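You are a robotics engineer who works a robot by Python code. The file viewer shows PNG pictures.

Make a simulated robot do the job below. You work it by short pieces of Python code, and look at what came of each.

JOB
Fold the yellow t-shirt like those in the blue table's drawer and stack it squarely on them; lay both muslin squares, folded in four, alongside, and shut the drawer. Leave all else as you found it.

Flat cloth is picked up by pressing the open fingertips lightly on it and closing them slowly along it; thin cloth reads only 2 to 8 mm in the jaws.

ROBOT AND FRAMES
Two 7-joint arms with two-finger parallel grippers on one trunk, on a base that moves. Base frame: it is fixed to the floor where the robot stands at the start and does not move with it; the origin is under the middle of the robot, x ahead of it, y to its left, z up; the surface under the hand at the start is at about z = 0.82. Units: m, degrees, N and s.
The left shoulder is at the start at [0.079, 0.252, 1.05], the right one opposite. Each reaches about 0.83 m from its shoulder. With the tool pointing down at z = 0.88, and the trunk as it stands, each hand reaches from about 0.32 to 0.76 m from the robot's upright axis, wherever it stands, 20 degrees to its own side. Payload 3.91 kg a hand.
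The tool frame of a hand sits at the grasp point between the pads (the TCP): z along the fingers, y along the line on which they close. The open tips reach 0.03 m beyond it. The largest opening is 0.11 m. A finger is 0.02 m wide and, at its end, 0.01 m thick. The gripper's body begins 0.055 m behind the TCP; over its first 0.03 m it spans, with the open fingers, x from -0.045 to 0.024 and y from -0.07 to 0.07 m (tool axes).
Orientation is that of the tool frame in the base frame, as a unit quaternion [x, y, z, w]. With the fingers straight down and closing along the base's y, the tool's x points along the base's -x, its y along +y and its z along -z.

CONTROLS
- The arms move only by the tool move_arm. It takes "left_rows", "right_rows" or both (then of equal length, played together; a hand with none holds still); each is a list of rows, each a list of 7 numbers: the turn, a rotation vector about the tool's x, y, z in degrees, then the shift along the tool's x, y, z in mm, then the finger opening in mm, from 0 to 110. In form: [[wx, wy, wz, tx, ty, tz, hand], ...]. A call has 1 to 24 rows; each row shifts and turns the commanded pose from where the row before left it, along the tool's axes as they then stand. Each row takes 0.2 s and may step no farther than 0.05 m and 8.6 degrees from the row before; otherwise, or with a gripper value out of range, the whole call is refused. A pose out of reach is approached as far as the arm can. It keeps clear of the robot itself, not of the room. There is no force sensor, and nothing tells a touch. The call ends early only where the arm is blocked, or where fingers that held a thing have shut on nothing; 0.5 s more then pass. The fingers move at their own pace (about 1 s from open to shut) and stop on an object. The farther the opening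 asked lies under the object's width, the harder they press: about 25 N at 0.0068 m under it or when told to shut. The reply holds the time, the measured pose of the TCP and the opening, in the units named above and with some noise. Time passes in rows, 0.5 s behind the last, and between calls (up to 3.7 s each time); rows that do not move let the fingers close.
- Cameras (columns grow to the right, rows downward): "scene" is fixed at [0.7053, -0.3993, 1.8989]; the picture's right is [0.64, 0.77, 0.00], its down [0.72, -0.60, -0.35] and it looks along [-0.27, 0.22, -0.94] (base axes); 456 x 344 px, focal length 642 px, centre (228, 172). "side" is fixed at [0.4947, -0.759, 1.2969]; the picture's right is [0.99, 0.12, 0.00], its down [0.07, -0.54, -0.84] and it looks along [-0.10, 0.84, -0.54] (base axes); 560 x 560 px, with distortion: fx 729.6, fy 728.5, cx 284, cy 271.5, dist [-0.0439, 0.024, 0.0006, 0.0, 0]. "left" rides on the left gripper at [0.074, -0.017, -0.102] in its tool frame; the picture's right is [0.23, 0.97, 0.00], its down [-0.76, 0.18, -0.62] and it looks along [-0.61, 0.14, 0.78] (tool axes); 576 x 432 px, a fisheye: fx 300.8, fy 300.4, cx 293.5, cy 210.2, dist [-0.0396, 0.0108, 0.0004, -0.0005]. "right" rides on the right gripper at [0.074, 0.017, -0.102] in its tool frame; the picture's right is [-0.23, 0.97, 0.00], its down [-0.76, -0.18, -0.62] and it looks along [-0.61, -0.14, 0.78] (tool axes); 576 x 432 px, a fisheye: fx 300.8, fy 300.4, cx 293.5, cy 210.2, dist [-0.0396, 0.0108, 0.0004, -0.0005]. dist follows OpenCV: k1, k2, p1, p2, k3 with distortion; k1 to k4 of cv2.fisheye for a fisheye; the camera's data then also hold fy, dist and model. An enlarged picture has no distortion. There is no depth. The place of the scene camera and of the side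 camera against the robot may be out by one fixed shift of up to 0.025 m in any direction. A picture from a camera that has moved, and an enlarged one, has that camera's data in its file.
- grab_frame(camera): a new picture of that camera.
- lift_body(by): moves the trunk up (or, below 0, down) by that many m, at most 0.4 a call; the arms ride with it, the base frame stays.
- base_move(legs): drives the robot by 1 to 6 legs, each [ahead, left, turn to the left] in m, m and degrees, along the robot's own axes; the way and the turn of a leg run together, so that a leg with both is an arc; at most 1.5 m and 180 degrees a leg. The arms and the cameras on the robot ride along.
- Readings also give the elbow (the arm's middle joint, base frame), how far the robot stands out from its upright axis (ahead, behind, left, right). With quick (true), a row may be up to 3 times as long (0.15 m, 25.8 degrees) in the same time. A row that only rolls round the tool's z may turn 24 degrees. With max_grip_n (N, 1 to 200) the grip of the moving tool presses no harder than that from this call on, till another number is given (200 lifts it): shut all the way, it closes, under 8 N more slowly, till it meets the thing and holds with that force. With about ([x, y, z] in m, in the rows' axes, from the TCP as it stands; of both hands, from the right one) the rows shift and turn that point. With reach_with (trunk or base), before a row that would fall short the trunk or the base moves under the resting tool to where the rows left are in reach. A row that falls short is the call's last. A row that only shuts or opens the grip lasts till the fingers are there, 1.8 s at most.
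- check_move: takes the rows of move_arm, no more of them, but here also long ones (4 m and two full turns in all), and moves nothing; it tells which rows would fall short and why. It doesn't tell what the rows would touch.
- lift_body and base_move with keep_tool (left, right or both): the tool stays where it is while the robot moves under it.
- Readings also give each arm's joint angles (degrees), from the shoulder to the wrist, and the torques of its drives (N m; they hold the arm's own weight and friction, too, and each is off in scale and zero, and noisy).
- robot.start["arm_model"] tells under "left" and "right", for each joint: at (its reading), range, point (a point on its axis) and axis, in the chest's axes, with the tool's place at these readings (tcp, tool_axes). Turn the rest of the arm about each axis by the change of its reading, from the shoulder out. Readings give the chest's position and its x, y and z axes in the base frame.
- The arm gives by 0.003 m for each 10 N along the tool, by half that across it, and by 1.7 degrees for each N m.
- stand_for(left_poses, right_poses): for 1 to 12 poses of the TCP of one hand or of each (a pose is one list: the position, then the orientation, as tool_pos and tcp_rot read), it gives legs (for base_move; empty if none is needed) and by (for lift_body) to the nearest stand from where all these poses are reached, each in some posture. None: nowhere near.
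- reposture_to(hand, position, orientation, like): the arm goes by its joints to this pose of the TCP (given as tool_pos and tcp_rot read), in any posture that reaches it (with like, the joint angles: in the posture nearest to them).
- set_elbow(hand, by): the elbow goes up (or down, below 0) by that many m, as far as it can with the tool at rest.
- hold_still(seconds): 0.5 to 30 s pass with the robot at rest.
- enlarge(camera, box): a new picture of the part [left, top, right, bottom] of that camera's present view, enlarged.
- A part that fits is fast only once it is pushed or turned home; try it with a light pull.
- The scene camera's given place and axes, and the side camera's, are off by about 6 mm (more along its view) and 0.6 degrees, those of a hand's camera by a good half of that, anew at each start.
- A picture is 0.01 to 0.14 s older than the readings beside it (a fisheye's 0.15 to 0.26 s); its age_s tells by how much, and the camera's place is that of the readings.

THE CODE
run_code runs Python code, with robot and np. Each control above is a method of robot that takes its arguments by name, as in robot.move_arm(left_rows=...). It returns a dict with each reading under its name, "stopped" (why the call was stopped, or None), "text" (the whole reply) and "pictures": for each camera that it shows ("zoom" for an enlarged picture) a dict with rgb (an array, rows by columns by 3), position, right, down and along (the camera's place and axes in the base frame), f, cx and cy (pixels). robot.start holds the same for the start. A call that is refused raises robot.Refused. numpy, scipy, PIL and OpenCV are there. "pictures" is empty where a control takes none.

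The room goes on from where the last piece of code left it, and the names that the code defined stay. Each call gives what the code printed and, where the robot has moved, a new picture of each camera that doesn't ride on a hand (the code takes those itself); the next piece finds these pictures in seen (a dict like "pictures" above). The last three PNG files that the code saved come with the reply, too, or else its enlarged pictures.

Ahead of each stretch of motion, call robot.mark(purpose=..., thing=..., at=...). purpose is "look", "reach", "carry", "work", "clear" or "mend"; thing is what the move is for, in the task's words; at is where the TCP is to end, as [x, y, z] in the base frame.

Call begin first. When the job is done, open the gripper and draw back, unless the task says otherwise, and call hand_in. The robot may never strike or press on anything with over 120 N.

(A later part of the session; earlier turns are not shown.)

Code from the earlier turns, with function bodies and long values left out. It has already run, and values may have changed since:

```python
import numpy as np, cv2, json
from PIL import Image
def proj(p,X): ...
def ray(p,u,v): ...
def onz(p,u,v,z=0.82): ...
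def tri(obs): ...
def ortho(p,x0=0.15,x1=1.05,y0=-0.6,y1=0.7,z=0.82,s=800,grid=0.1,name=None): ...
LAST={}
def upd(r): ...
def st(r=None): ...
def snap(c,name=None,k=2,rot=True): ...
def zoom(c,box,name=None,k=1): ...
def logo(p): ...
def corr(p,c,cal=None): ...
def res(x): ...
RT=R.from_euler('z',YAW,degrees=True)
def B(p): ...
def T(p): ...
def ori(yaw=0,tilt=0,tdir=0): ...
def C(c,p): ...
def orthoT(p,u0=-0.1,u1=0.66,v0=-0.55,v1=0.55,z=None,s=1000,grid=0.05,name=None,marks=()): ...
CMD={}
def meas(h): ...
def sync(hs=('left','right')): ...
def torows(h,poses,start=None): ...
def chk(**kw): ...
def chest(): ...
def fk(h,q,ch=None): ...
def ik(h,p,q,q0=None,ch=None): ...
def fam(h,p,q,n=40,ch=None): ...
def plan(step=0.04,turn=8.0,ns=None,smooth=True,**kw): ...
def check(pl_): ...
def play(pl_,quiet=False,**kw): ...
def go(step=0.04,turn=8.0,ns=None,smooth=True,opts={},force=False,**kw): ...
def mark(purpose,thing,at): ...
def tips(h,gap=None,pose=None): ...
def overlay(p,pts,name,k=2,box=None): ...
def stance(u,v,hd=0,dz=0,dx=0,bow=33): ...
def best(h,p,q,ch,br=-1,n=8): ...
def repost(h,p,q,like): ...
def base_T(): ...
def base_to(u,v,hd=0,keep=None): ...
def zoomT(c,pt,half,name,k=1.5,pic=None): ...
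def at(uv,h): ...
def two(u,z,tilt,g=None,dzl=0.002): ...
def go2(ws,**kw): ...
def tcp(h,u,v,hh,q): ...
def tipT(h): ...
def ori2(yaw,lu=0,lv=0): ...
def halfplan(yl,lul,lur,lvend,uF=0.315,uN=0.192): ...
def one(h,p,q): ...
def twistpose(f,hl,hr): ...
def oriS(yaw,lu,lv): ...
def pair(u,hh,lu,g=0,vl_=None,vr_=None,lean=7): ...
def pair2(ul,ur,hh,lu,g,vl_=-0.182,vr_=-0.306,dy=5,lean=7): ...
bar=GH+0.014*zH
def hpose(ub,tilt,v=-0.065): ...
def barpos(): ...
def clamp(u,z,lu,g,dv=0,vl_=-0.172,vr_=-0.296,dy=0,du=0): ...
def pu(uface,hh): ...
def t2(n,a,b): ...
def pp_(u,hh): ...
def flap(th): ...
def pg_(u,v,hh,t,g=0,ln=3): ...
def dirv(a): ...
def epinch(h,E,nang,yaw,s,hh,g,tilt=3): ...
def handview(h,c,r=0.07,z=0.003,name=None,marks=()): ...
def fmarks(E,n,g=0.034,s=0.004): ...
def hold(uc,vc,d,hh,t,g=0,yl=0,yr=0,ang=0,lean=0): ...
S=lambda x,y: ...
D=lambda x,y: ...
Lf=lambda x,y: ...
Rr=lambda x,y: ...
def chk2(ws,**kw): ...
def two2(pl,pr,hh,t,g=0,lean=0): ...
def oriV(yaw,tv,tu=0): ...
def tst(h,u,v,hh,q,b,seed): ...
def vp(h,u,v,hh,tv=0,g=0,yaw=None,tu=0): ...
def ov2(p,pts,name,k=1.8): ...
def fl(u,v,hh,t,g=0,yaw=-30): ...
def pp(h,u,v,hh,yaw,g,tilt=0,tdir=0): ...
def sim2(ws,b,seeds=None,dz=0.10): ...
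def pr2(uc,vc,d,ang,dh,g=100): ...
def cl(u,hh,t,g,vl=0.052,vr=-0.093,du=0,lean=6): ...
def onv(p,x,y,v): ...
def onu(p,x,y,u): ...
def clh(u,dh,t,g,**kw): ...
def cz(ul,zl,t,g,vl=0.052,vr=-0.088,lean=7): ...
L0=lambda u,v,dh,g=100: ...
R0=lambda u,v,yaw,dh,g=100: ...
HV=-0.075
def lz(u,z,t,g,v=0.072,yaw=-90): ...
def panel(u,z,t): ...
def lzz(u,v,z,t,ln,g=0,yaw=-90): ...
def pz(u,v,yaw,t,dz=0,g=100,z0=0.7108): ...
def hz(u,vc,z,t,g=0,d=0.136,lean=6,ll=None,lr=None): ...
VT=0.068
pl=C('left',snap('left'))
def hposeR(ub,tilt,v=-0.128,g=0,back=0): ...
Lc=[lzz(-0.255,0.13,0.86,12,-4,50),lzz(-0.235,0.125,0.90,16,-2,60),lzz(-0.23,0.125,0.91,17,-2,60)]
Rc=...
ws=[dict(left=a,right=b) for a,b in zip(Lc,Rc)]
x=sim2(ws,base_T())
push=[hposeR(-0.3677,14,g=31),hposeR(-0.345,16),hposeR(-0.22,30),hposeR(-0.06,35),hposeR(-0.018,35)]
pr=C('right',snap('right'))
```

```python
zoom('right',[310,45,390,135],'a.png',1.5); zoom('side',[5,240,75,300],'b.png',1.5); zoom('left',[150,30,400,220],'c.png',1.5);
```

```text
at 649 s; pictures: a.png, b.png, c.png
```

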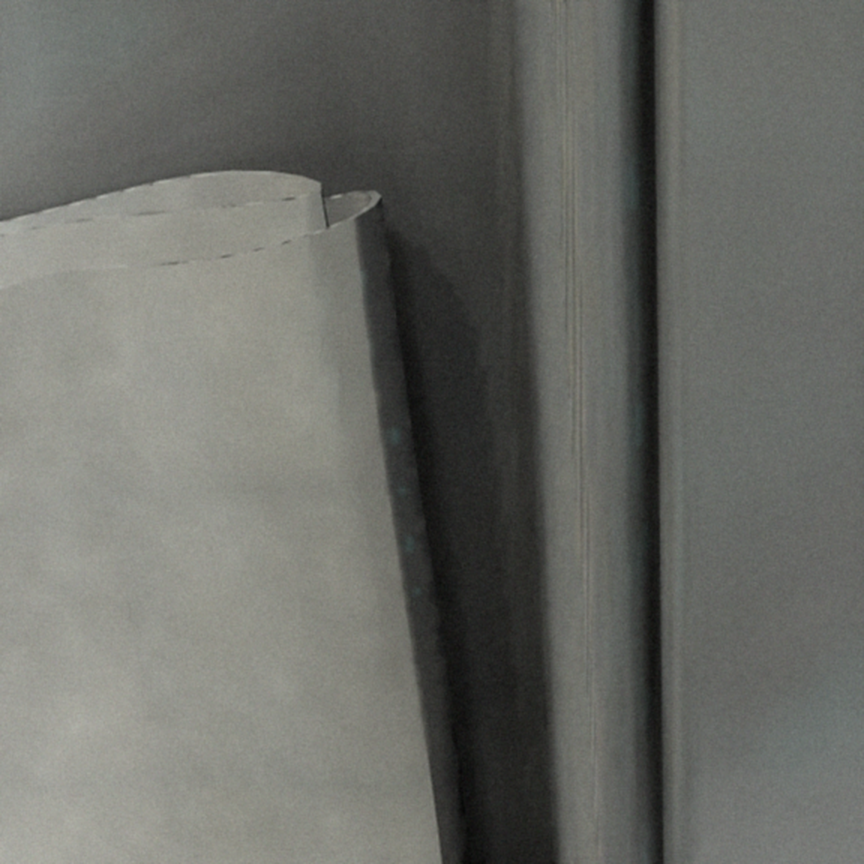

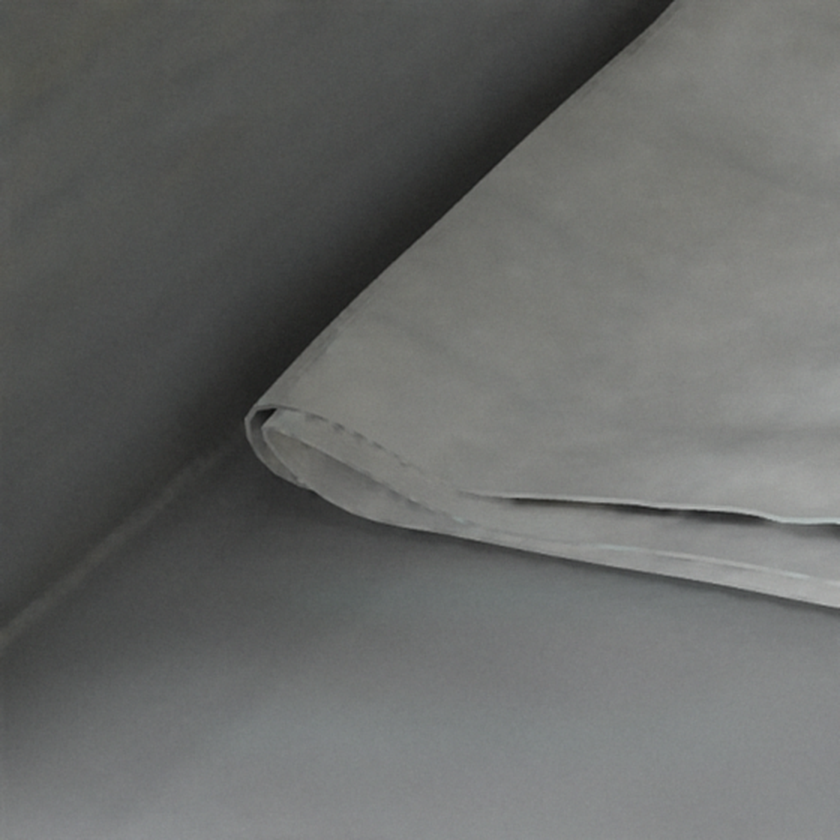

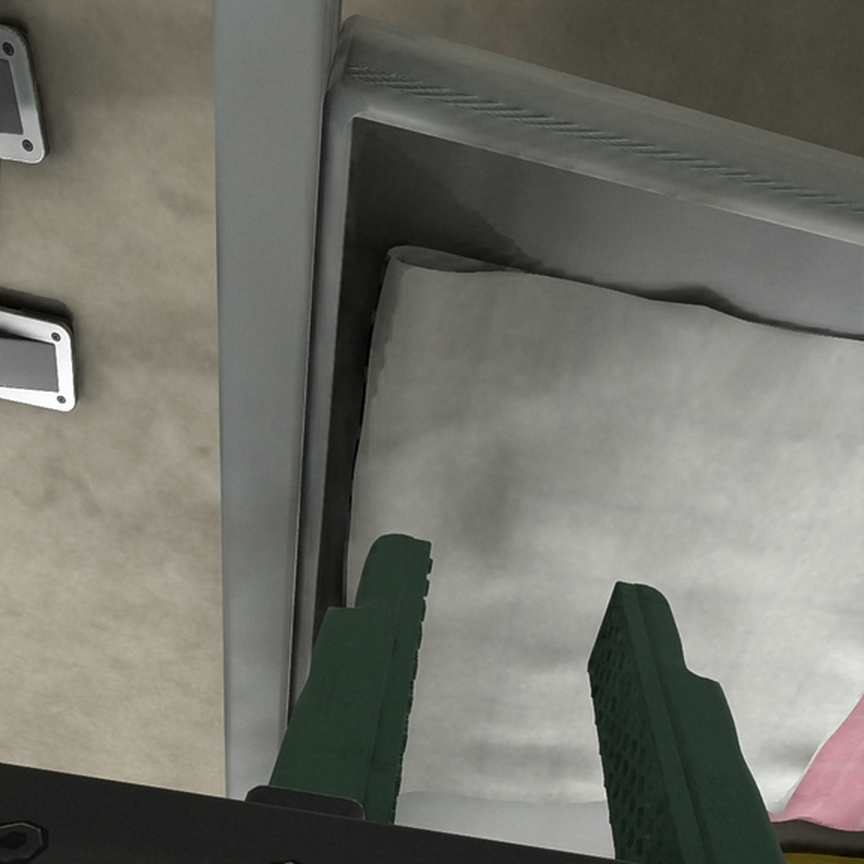

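```python
mark('reach','drawer',hposeR(-0.3677,14)[0])
ok=go2(ws,step=[0.03,0.04,0.025])
pr=C('right',snap('right')); 
overlay(pr,[B([-0.367,v,bar[2]]) for v in np.arange(-0.183,-0.02,0.0158)]+[B(hposeR(-0.3677,14)[0])+hposeR(-0.3677,14)[1].apply([x,s*d,0.03]) for s in(1,-1) for d in(0.0155,0.0255) for x in(-.01,.01)],'a.png',2)
snap('left','b.png',1.5);
```

```text
left at [-0.239   0.1261  0.9392] err mm [-0.2  0.   0.5] deg 0.2 gap 0.0598 q [132.0, 51.0, -116.0, 130.0, 73.0, -68.0, -8.0] elb [-0.39  0.41  1.21]
right at [-0.3862 -0.1282  0.819 ] err mm [-0.6 -0.2 -0.1] deg 0.1 gap 0.0342 q [102.0, 17.0, -112.0, 132.0, 51.0, -87.0, 32.0] elb [-0.3  -0.4   1.07]
at 651 s; pictures: scene, side, a.png, b.png
```

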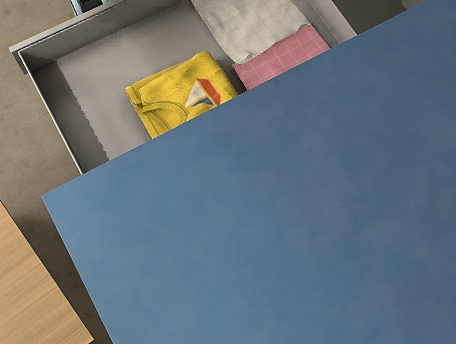

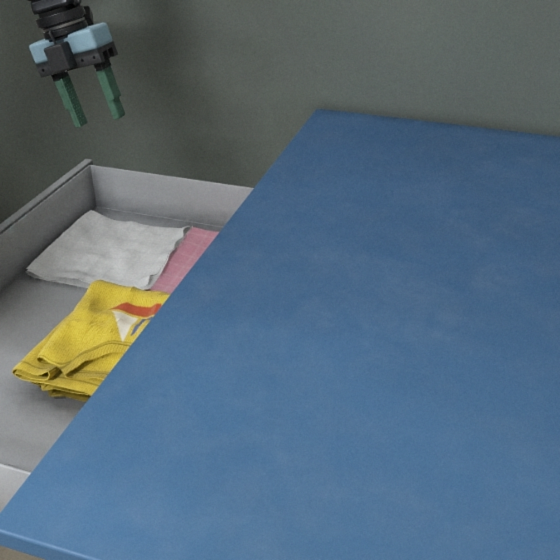

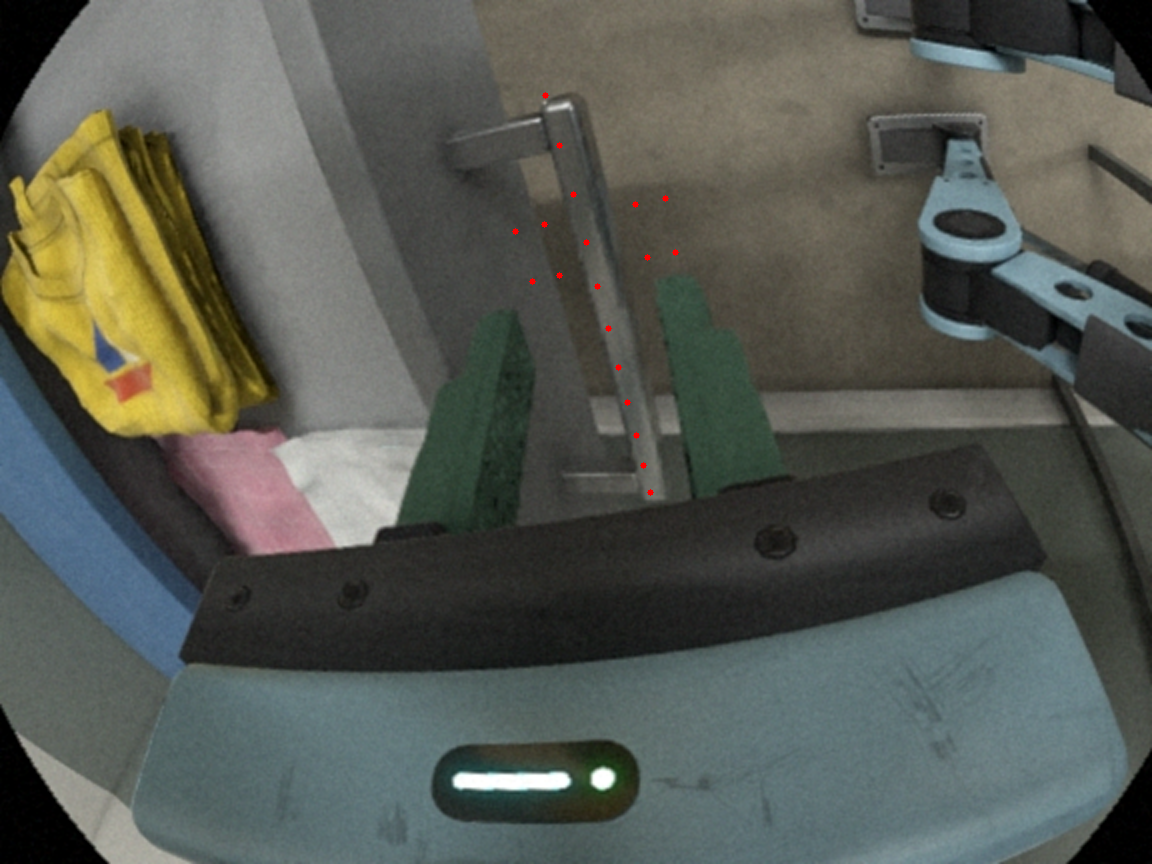

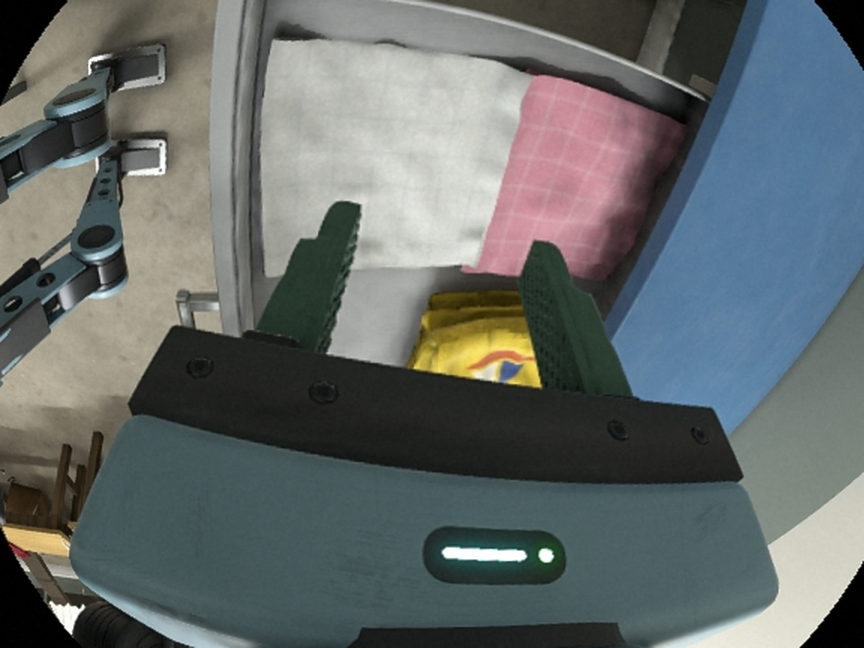

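```python
def barR():
    p,q=meas('right'); return T(p+q.apply([0,0,0.014]))
ok=go(right=[hposeR(-0.370,14,g=31)],step=0.018)
e=np.linalg.norm(T(meas('right')[0])-T(CMD['right'][0])); print(e)
if ok and e<0.003:
    ok=go(right=[hposeR(-0.370,14,g=0)]); print('bar',barR())
    if ok and 0.005<LAST['right_finger_gap']<0.02:
        mark('work','drawer',hposeR(-0.031,35)[0])
        ok=go(right=[hposeR(-0.347,16),hposeR(-0.22,30),hposeR(-0.062,35),hposeR(-0.024,35)],step=[0.012,0.026,0.026,0.009]); print('bar',barR())
snap('right','a.png',1.5); snap('left','b.png',1.5); zoom('side',[0,180,280,520],'c.png',1.5);
```

```text
right at [-0.3735 -0.1282  0.7608] err mm [-0.1 -0.2 -0.1] deg 0.2 gap 0.031 q [97.0, 17.0, -117.0, 124.0, 44.0, -82.0, 28.0] elb [-0.31 -0.4   1.04]
0.00021558543555077653
right at [-0.3741 -0.1281  0.7608] err mm [-0.7 -0.1 -0.1] deg 0.3 gap 0.0148 q [97.0, 17.0, -117.0, 124.0, 44.0, -82.0, 28.0] elb [-0.31 -0.4   1.04]
bar [-0.37081951 -0.12805821  0.74719763]
right at [-0.0402 -0.1279  0.7578] err mm [-8.1  0.1 -0.9] deg 1.4 gap 0.0176 q [102.0, 8.0, -114.0, 66.0, 49.0, -51.0, -6.0] elb [-0.3  -0.35  1.06]
bar [-0.03243292 -0.12799106  0.7461385 ]
at 657 s; pictures: scene, side, a.png, b.png, c.png
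```

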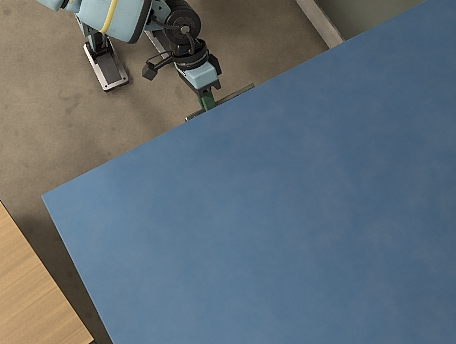

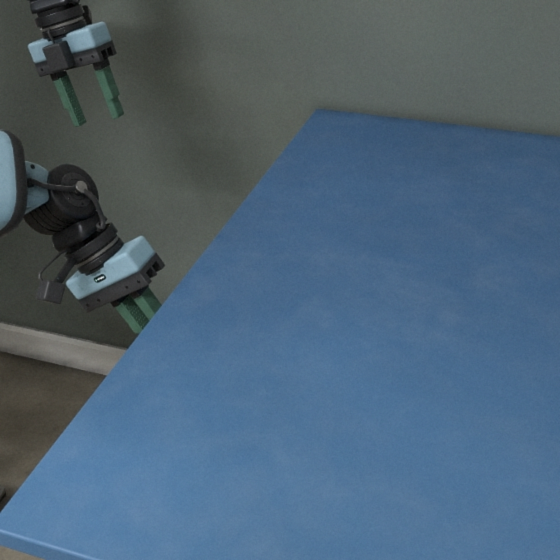

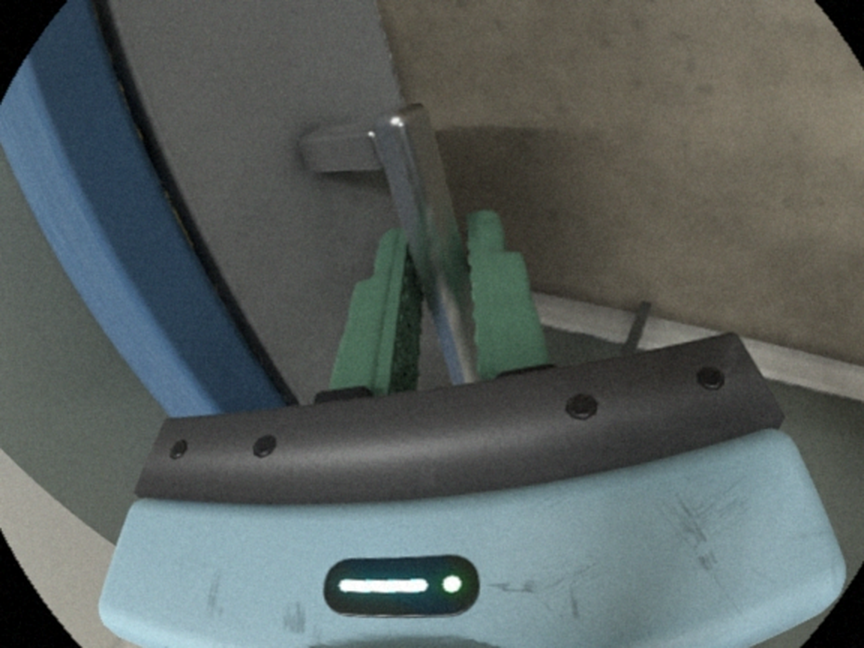

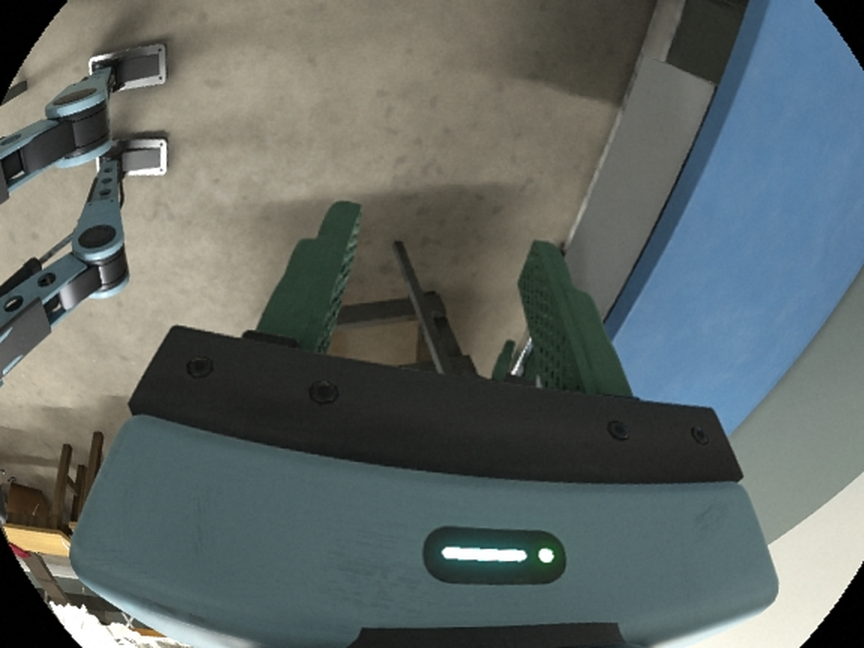

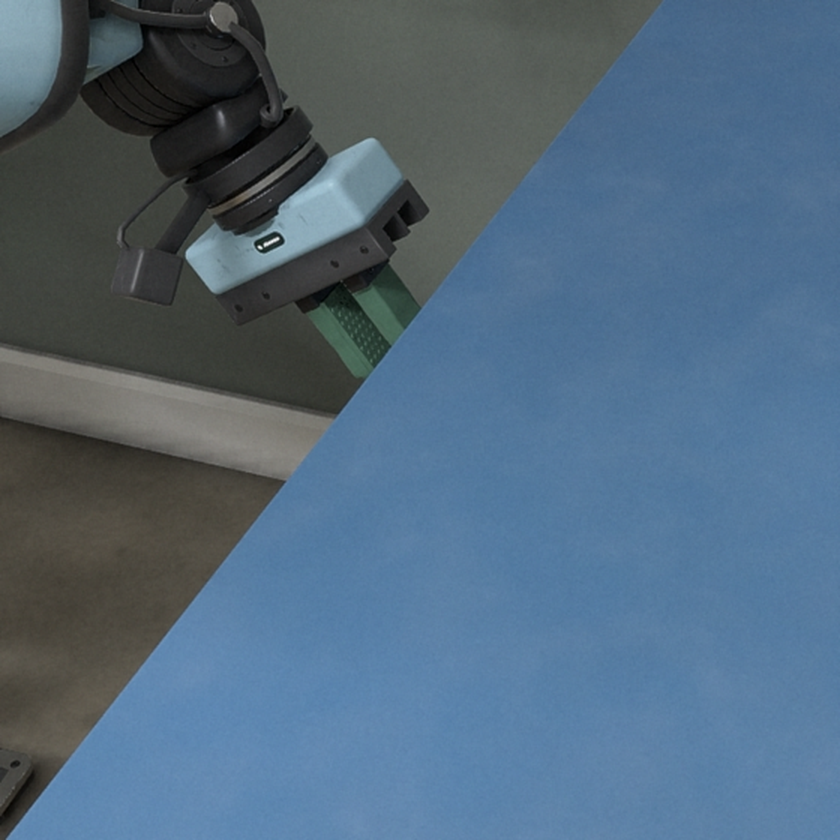

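```python
ok=go(right=[hposeR(-0.0198,35)],step=0.0025); print('bar',barR())
zoom('right',[20,20,330,280],'a.png',1.5); zoom('left',[350,10,520,240],'b.png',1.5);
```

```text
right at [-0.0389 -0.128   0.7577] err mm [-11.1  -0.   -1. ] deg 1.4 gap 0.0176 q [102.0, 7.0, -114.0, 66.0, 49.0, -51.0, -6.0] elb [-0.3  -0.35  1.06]
bar [-0.03119876 -0.12807382  0.7460385 ]
at 658 s; pictures: scene, side, a.png, b.png
```

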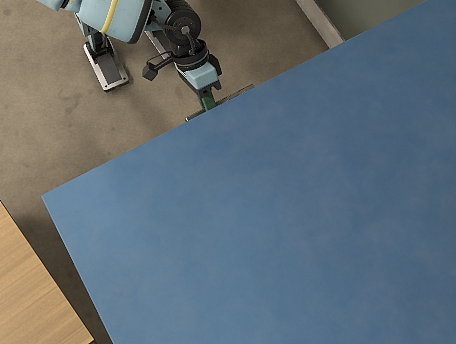

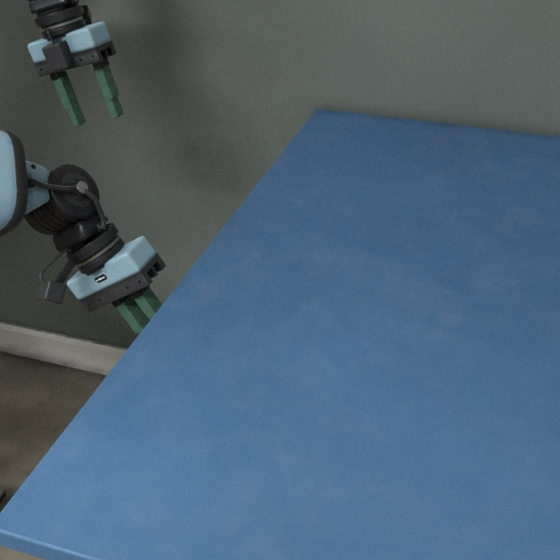

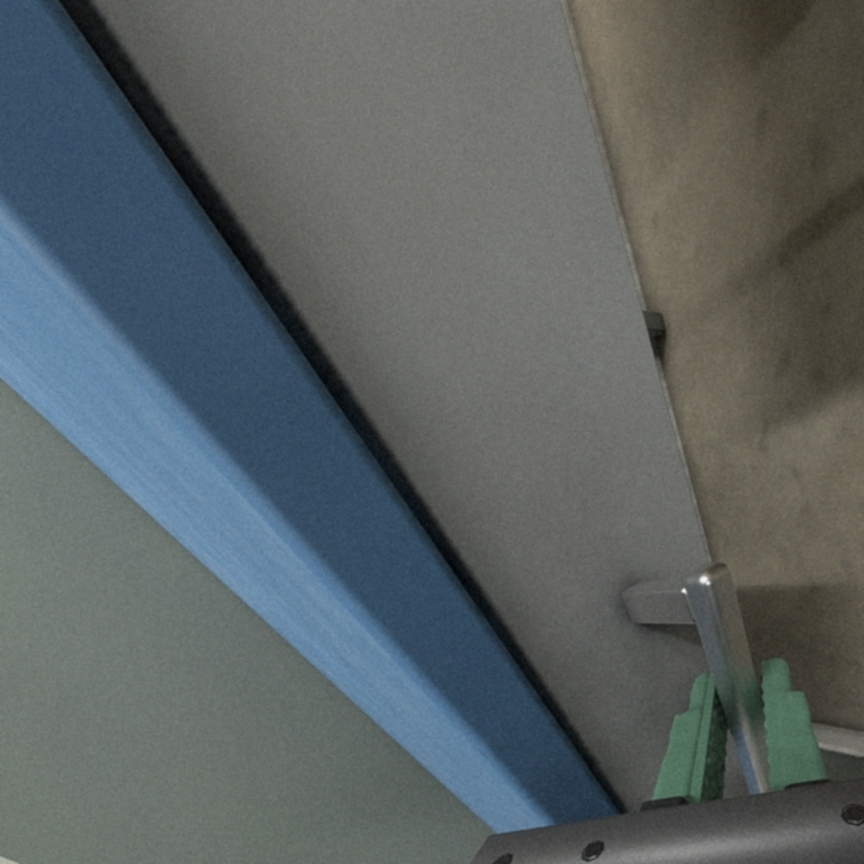

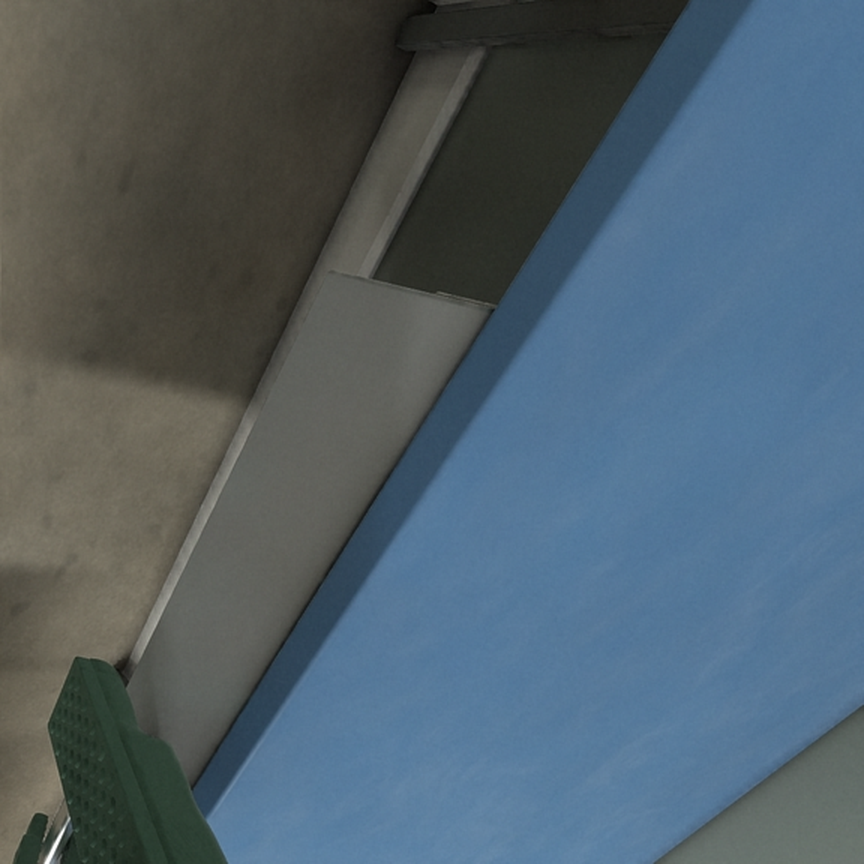

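```python
fin=(np.array([-0.21,-0.22,0.92]),ori(90,22),80)
mark('clear','drawer',fin[0])
ok=go(right=[hposeR(-0.0312,35),hposeR(-0.0315,35,g=34)],step=0.005,ns=[2,1],smooth=False)
if ok: ok=go(right=[hposeR(-0.033,35,g=35,back=0.055),(np.array([-0.14,-0.165,0.875]),ori(90,29),60),fin],step=[0.018,0.035,0.035])
st()
snap('right','a.png',1.5); snap('left','b.png',1.5)
orthoT(C('scene',zoom('scene',[150,50,300,160])),-0.08,0.04,-0.24,0.02,s=3000,z=0.757,grid=0.02,name='c.png');
```

```text
right at [-0.0391 -0.1274  0.7587] err mm [ 0.5  0.6 -0. ] deg 0.3 gap 0.0335 q [102.0, 8.0, -114.0, 67.0, 47.0, -51.0, -4.0] elb [-0.3  -0.35  1.06]
right at [-0.2103 -0.2203  0.92  ] err mm [-0.3 -0.3  0. ] deg 0.4 gap 0.0796 q [123.0, 37.0, -110.0, 123.0, 65.0, -73.0, 0.0] elb [-0.34 -0.51  1.18]
t 661.1 stopped None base [-0.385, 0.1199, -10.7] chest [-0.3441, 0.1102, 1.1609] trunk [-0.414, 0.101]
  left [0.0832, 0.2416, 0.9388] [0.761, 0.631, 0.081, 0.125] gap 0.0598 q [132.3, 51.0, -116.0, 129.8, 73.0, -68.3, -8.1] elbow [-0.0161, 0.551, 1.2068]
  right [0.0502, -0.1043, 0.92] [-0.632, 0.752, -0.144, 0.123] gap 0.0796 q [123.4, 37.3, -109.8, 122.6, 64.8, -72.8, 0.5] elbow [-0.129, -0.3679, 1.1819]
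at 661 s; pictures: scene, side, a.png, b.png, c.png
```

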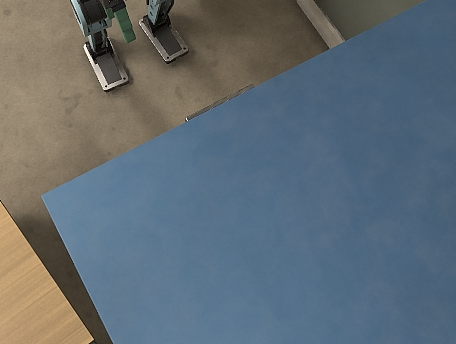

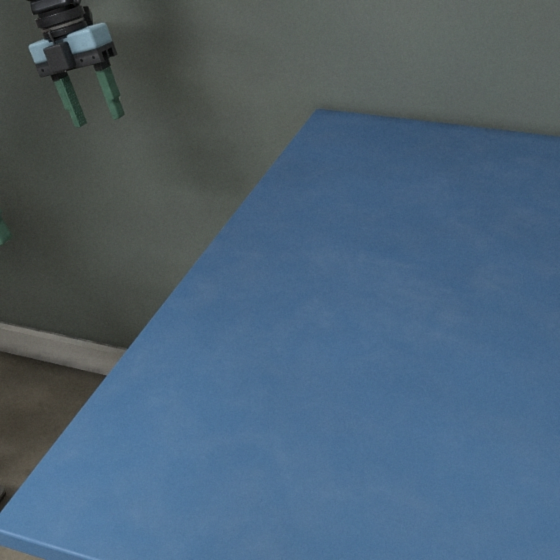

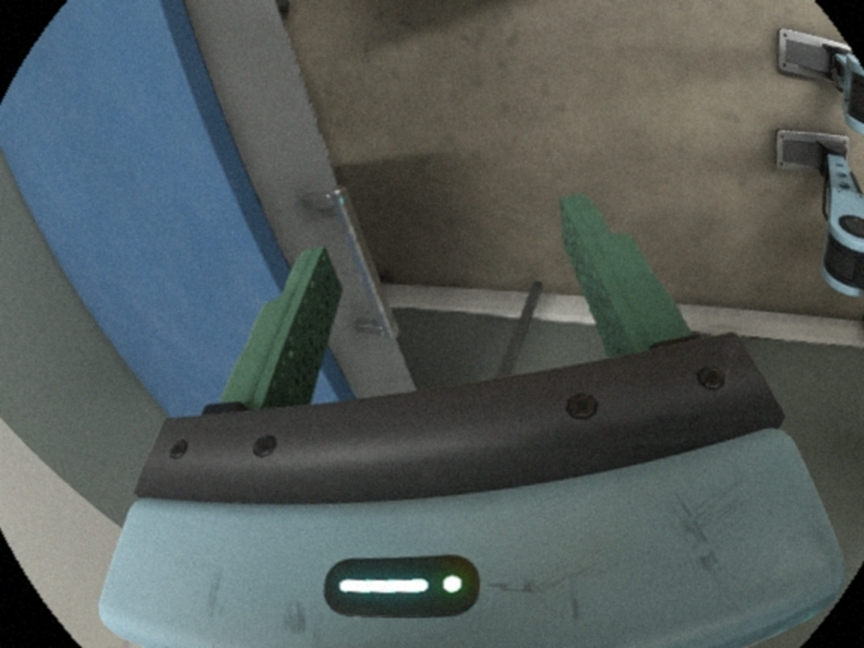

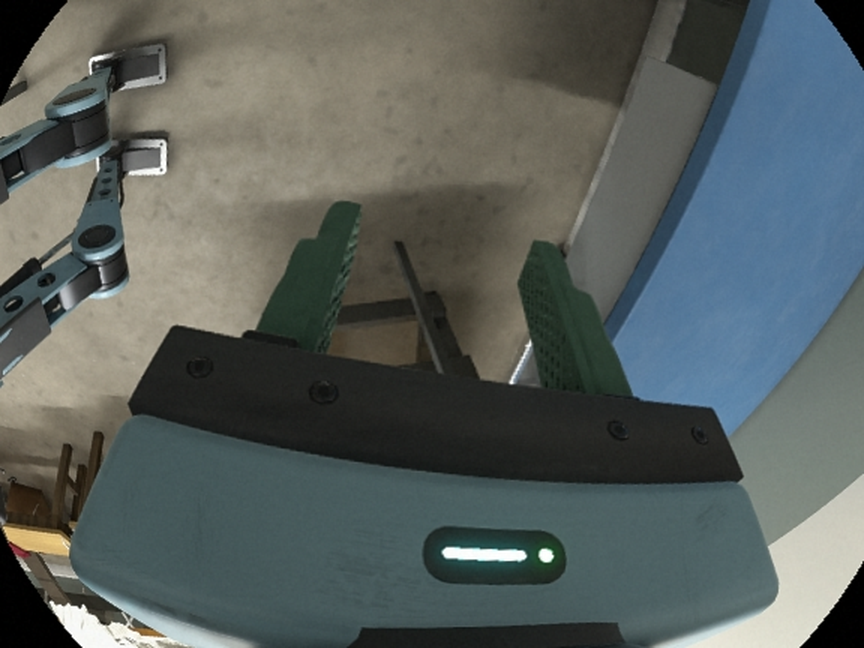

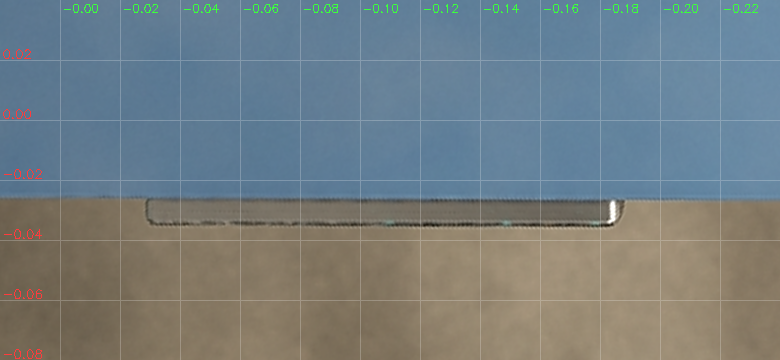

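```python
s0=robot.start['pictures']
a=np.hstack([s0['scene']['rgb'],snap('scene')['rgb']]); Image.fromarray(a).resize((a.shape[1]*3//2,a.shape[0]*3//2),Image.LANCZOS).save('a.png')
b=np.hstack([s0['side']['rgb'],snap('side')['rgb']]); Image.fromarray(b).save('b.png')
c=np.hstack([s0['scene']['rgb'][60:150,160:290],snap('scene')['rgb'][60:150,160:290]]); Image.fromarray(c).resize((1300,450),Image.LANCZOS).save('c.png')
```

```text
at 661 s; pictures: a.png, b.png, c.png
```

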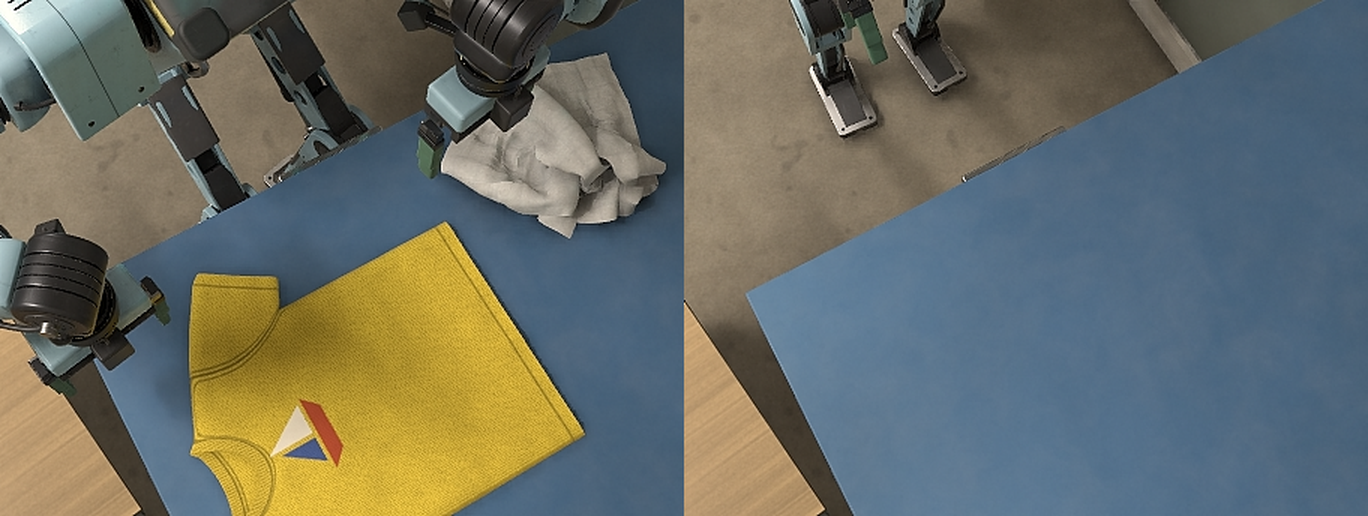

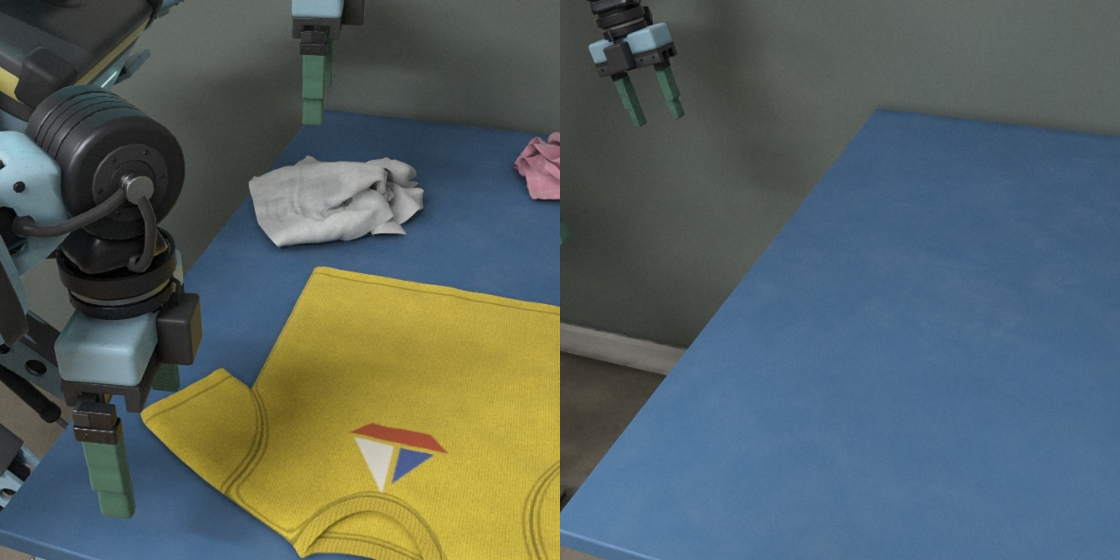

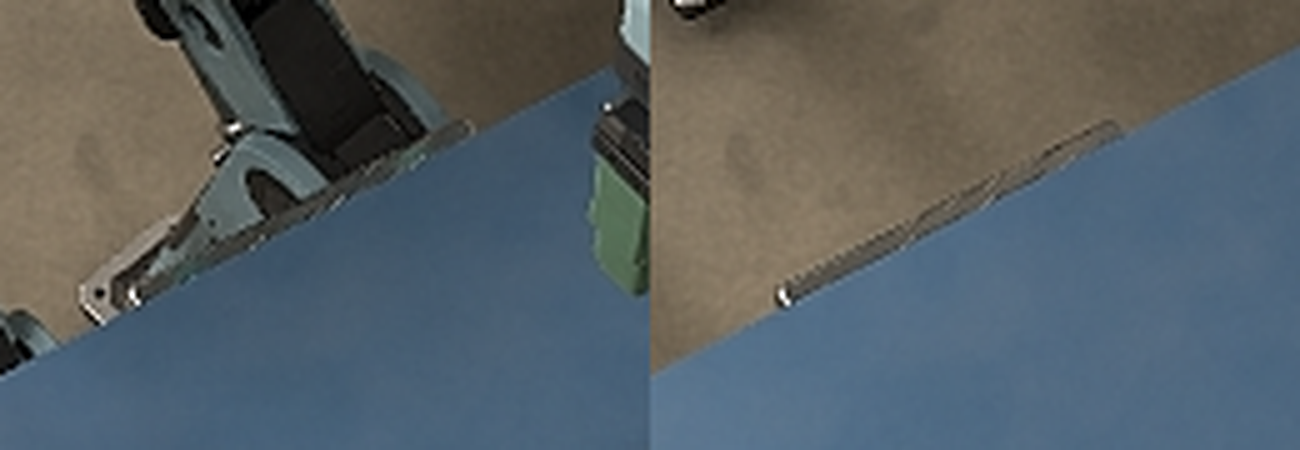

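Request:
hand_in()

```text
Handed in.
```

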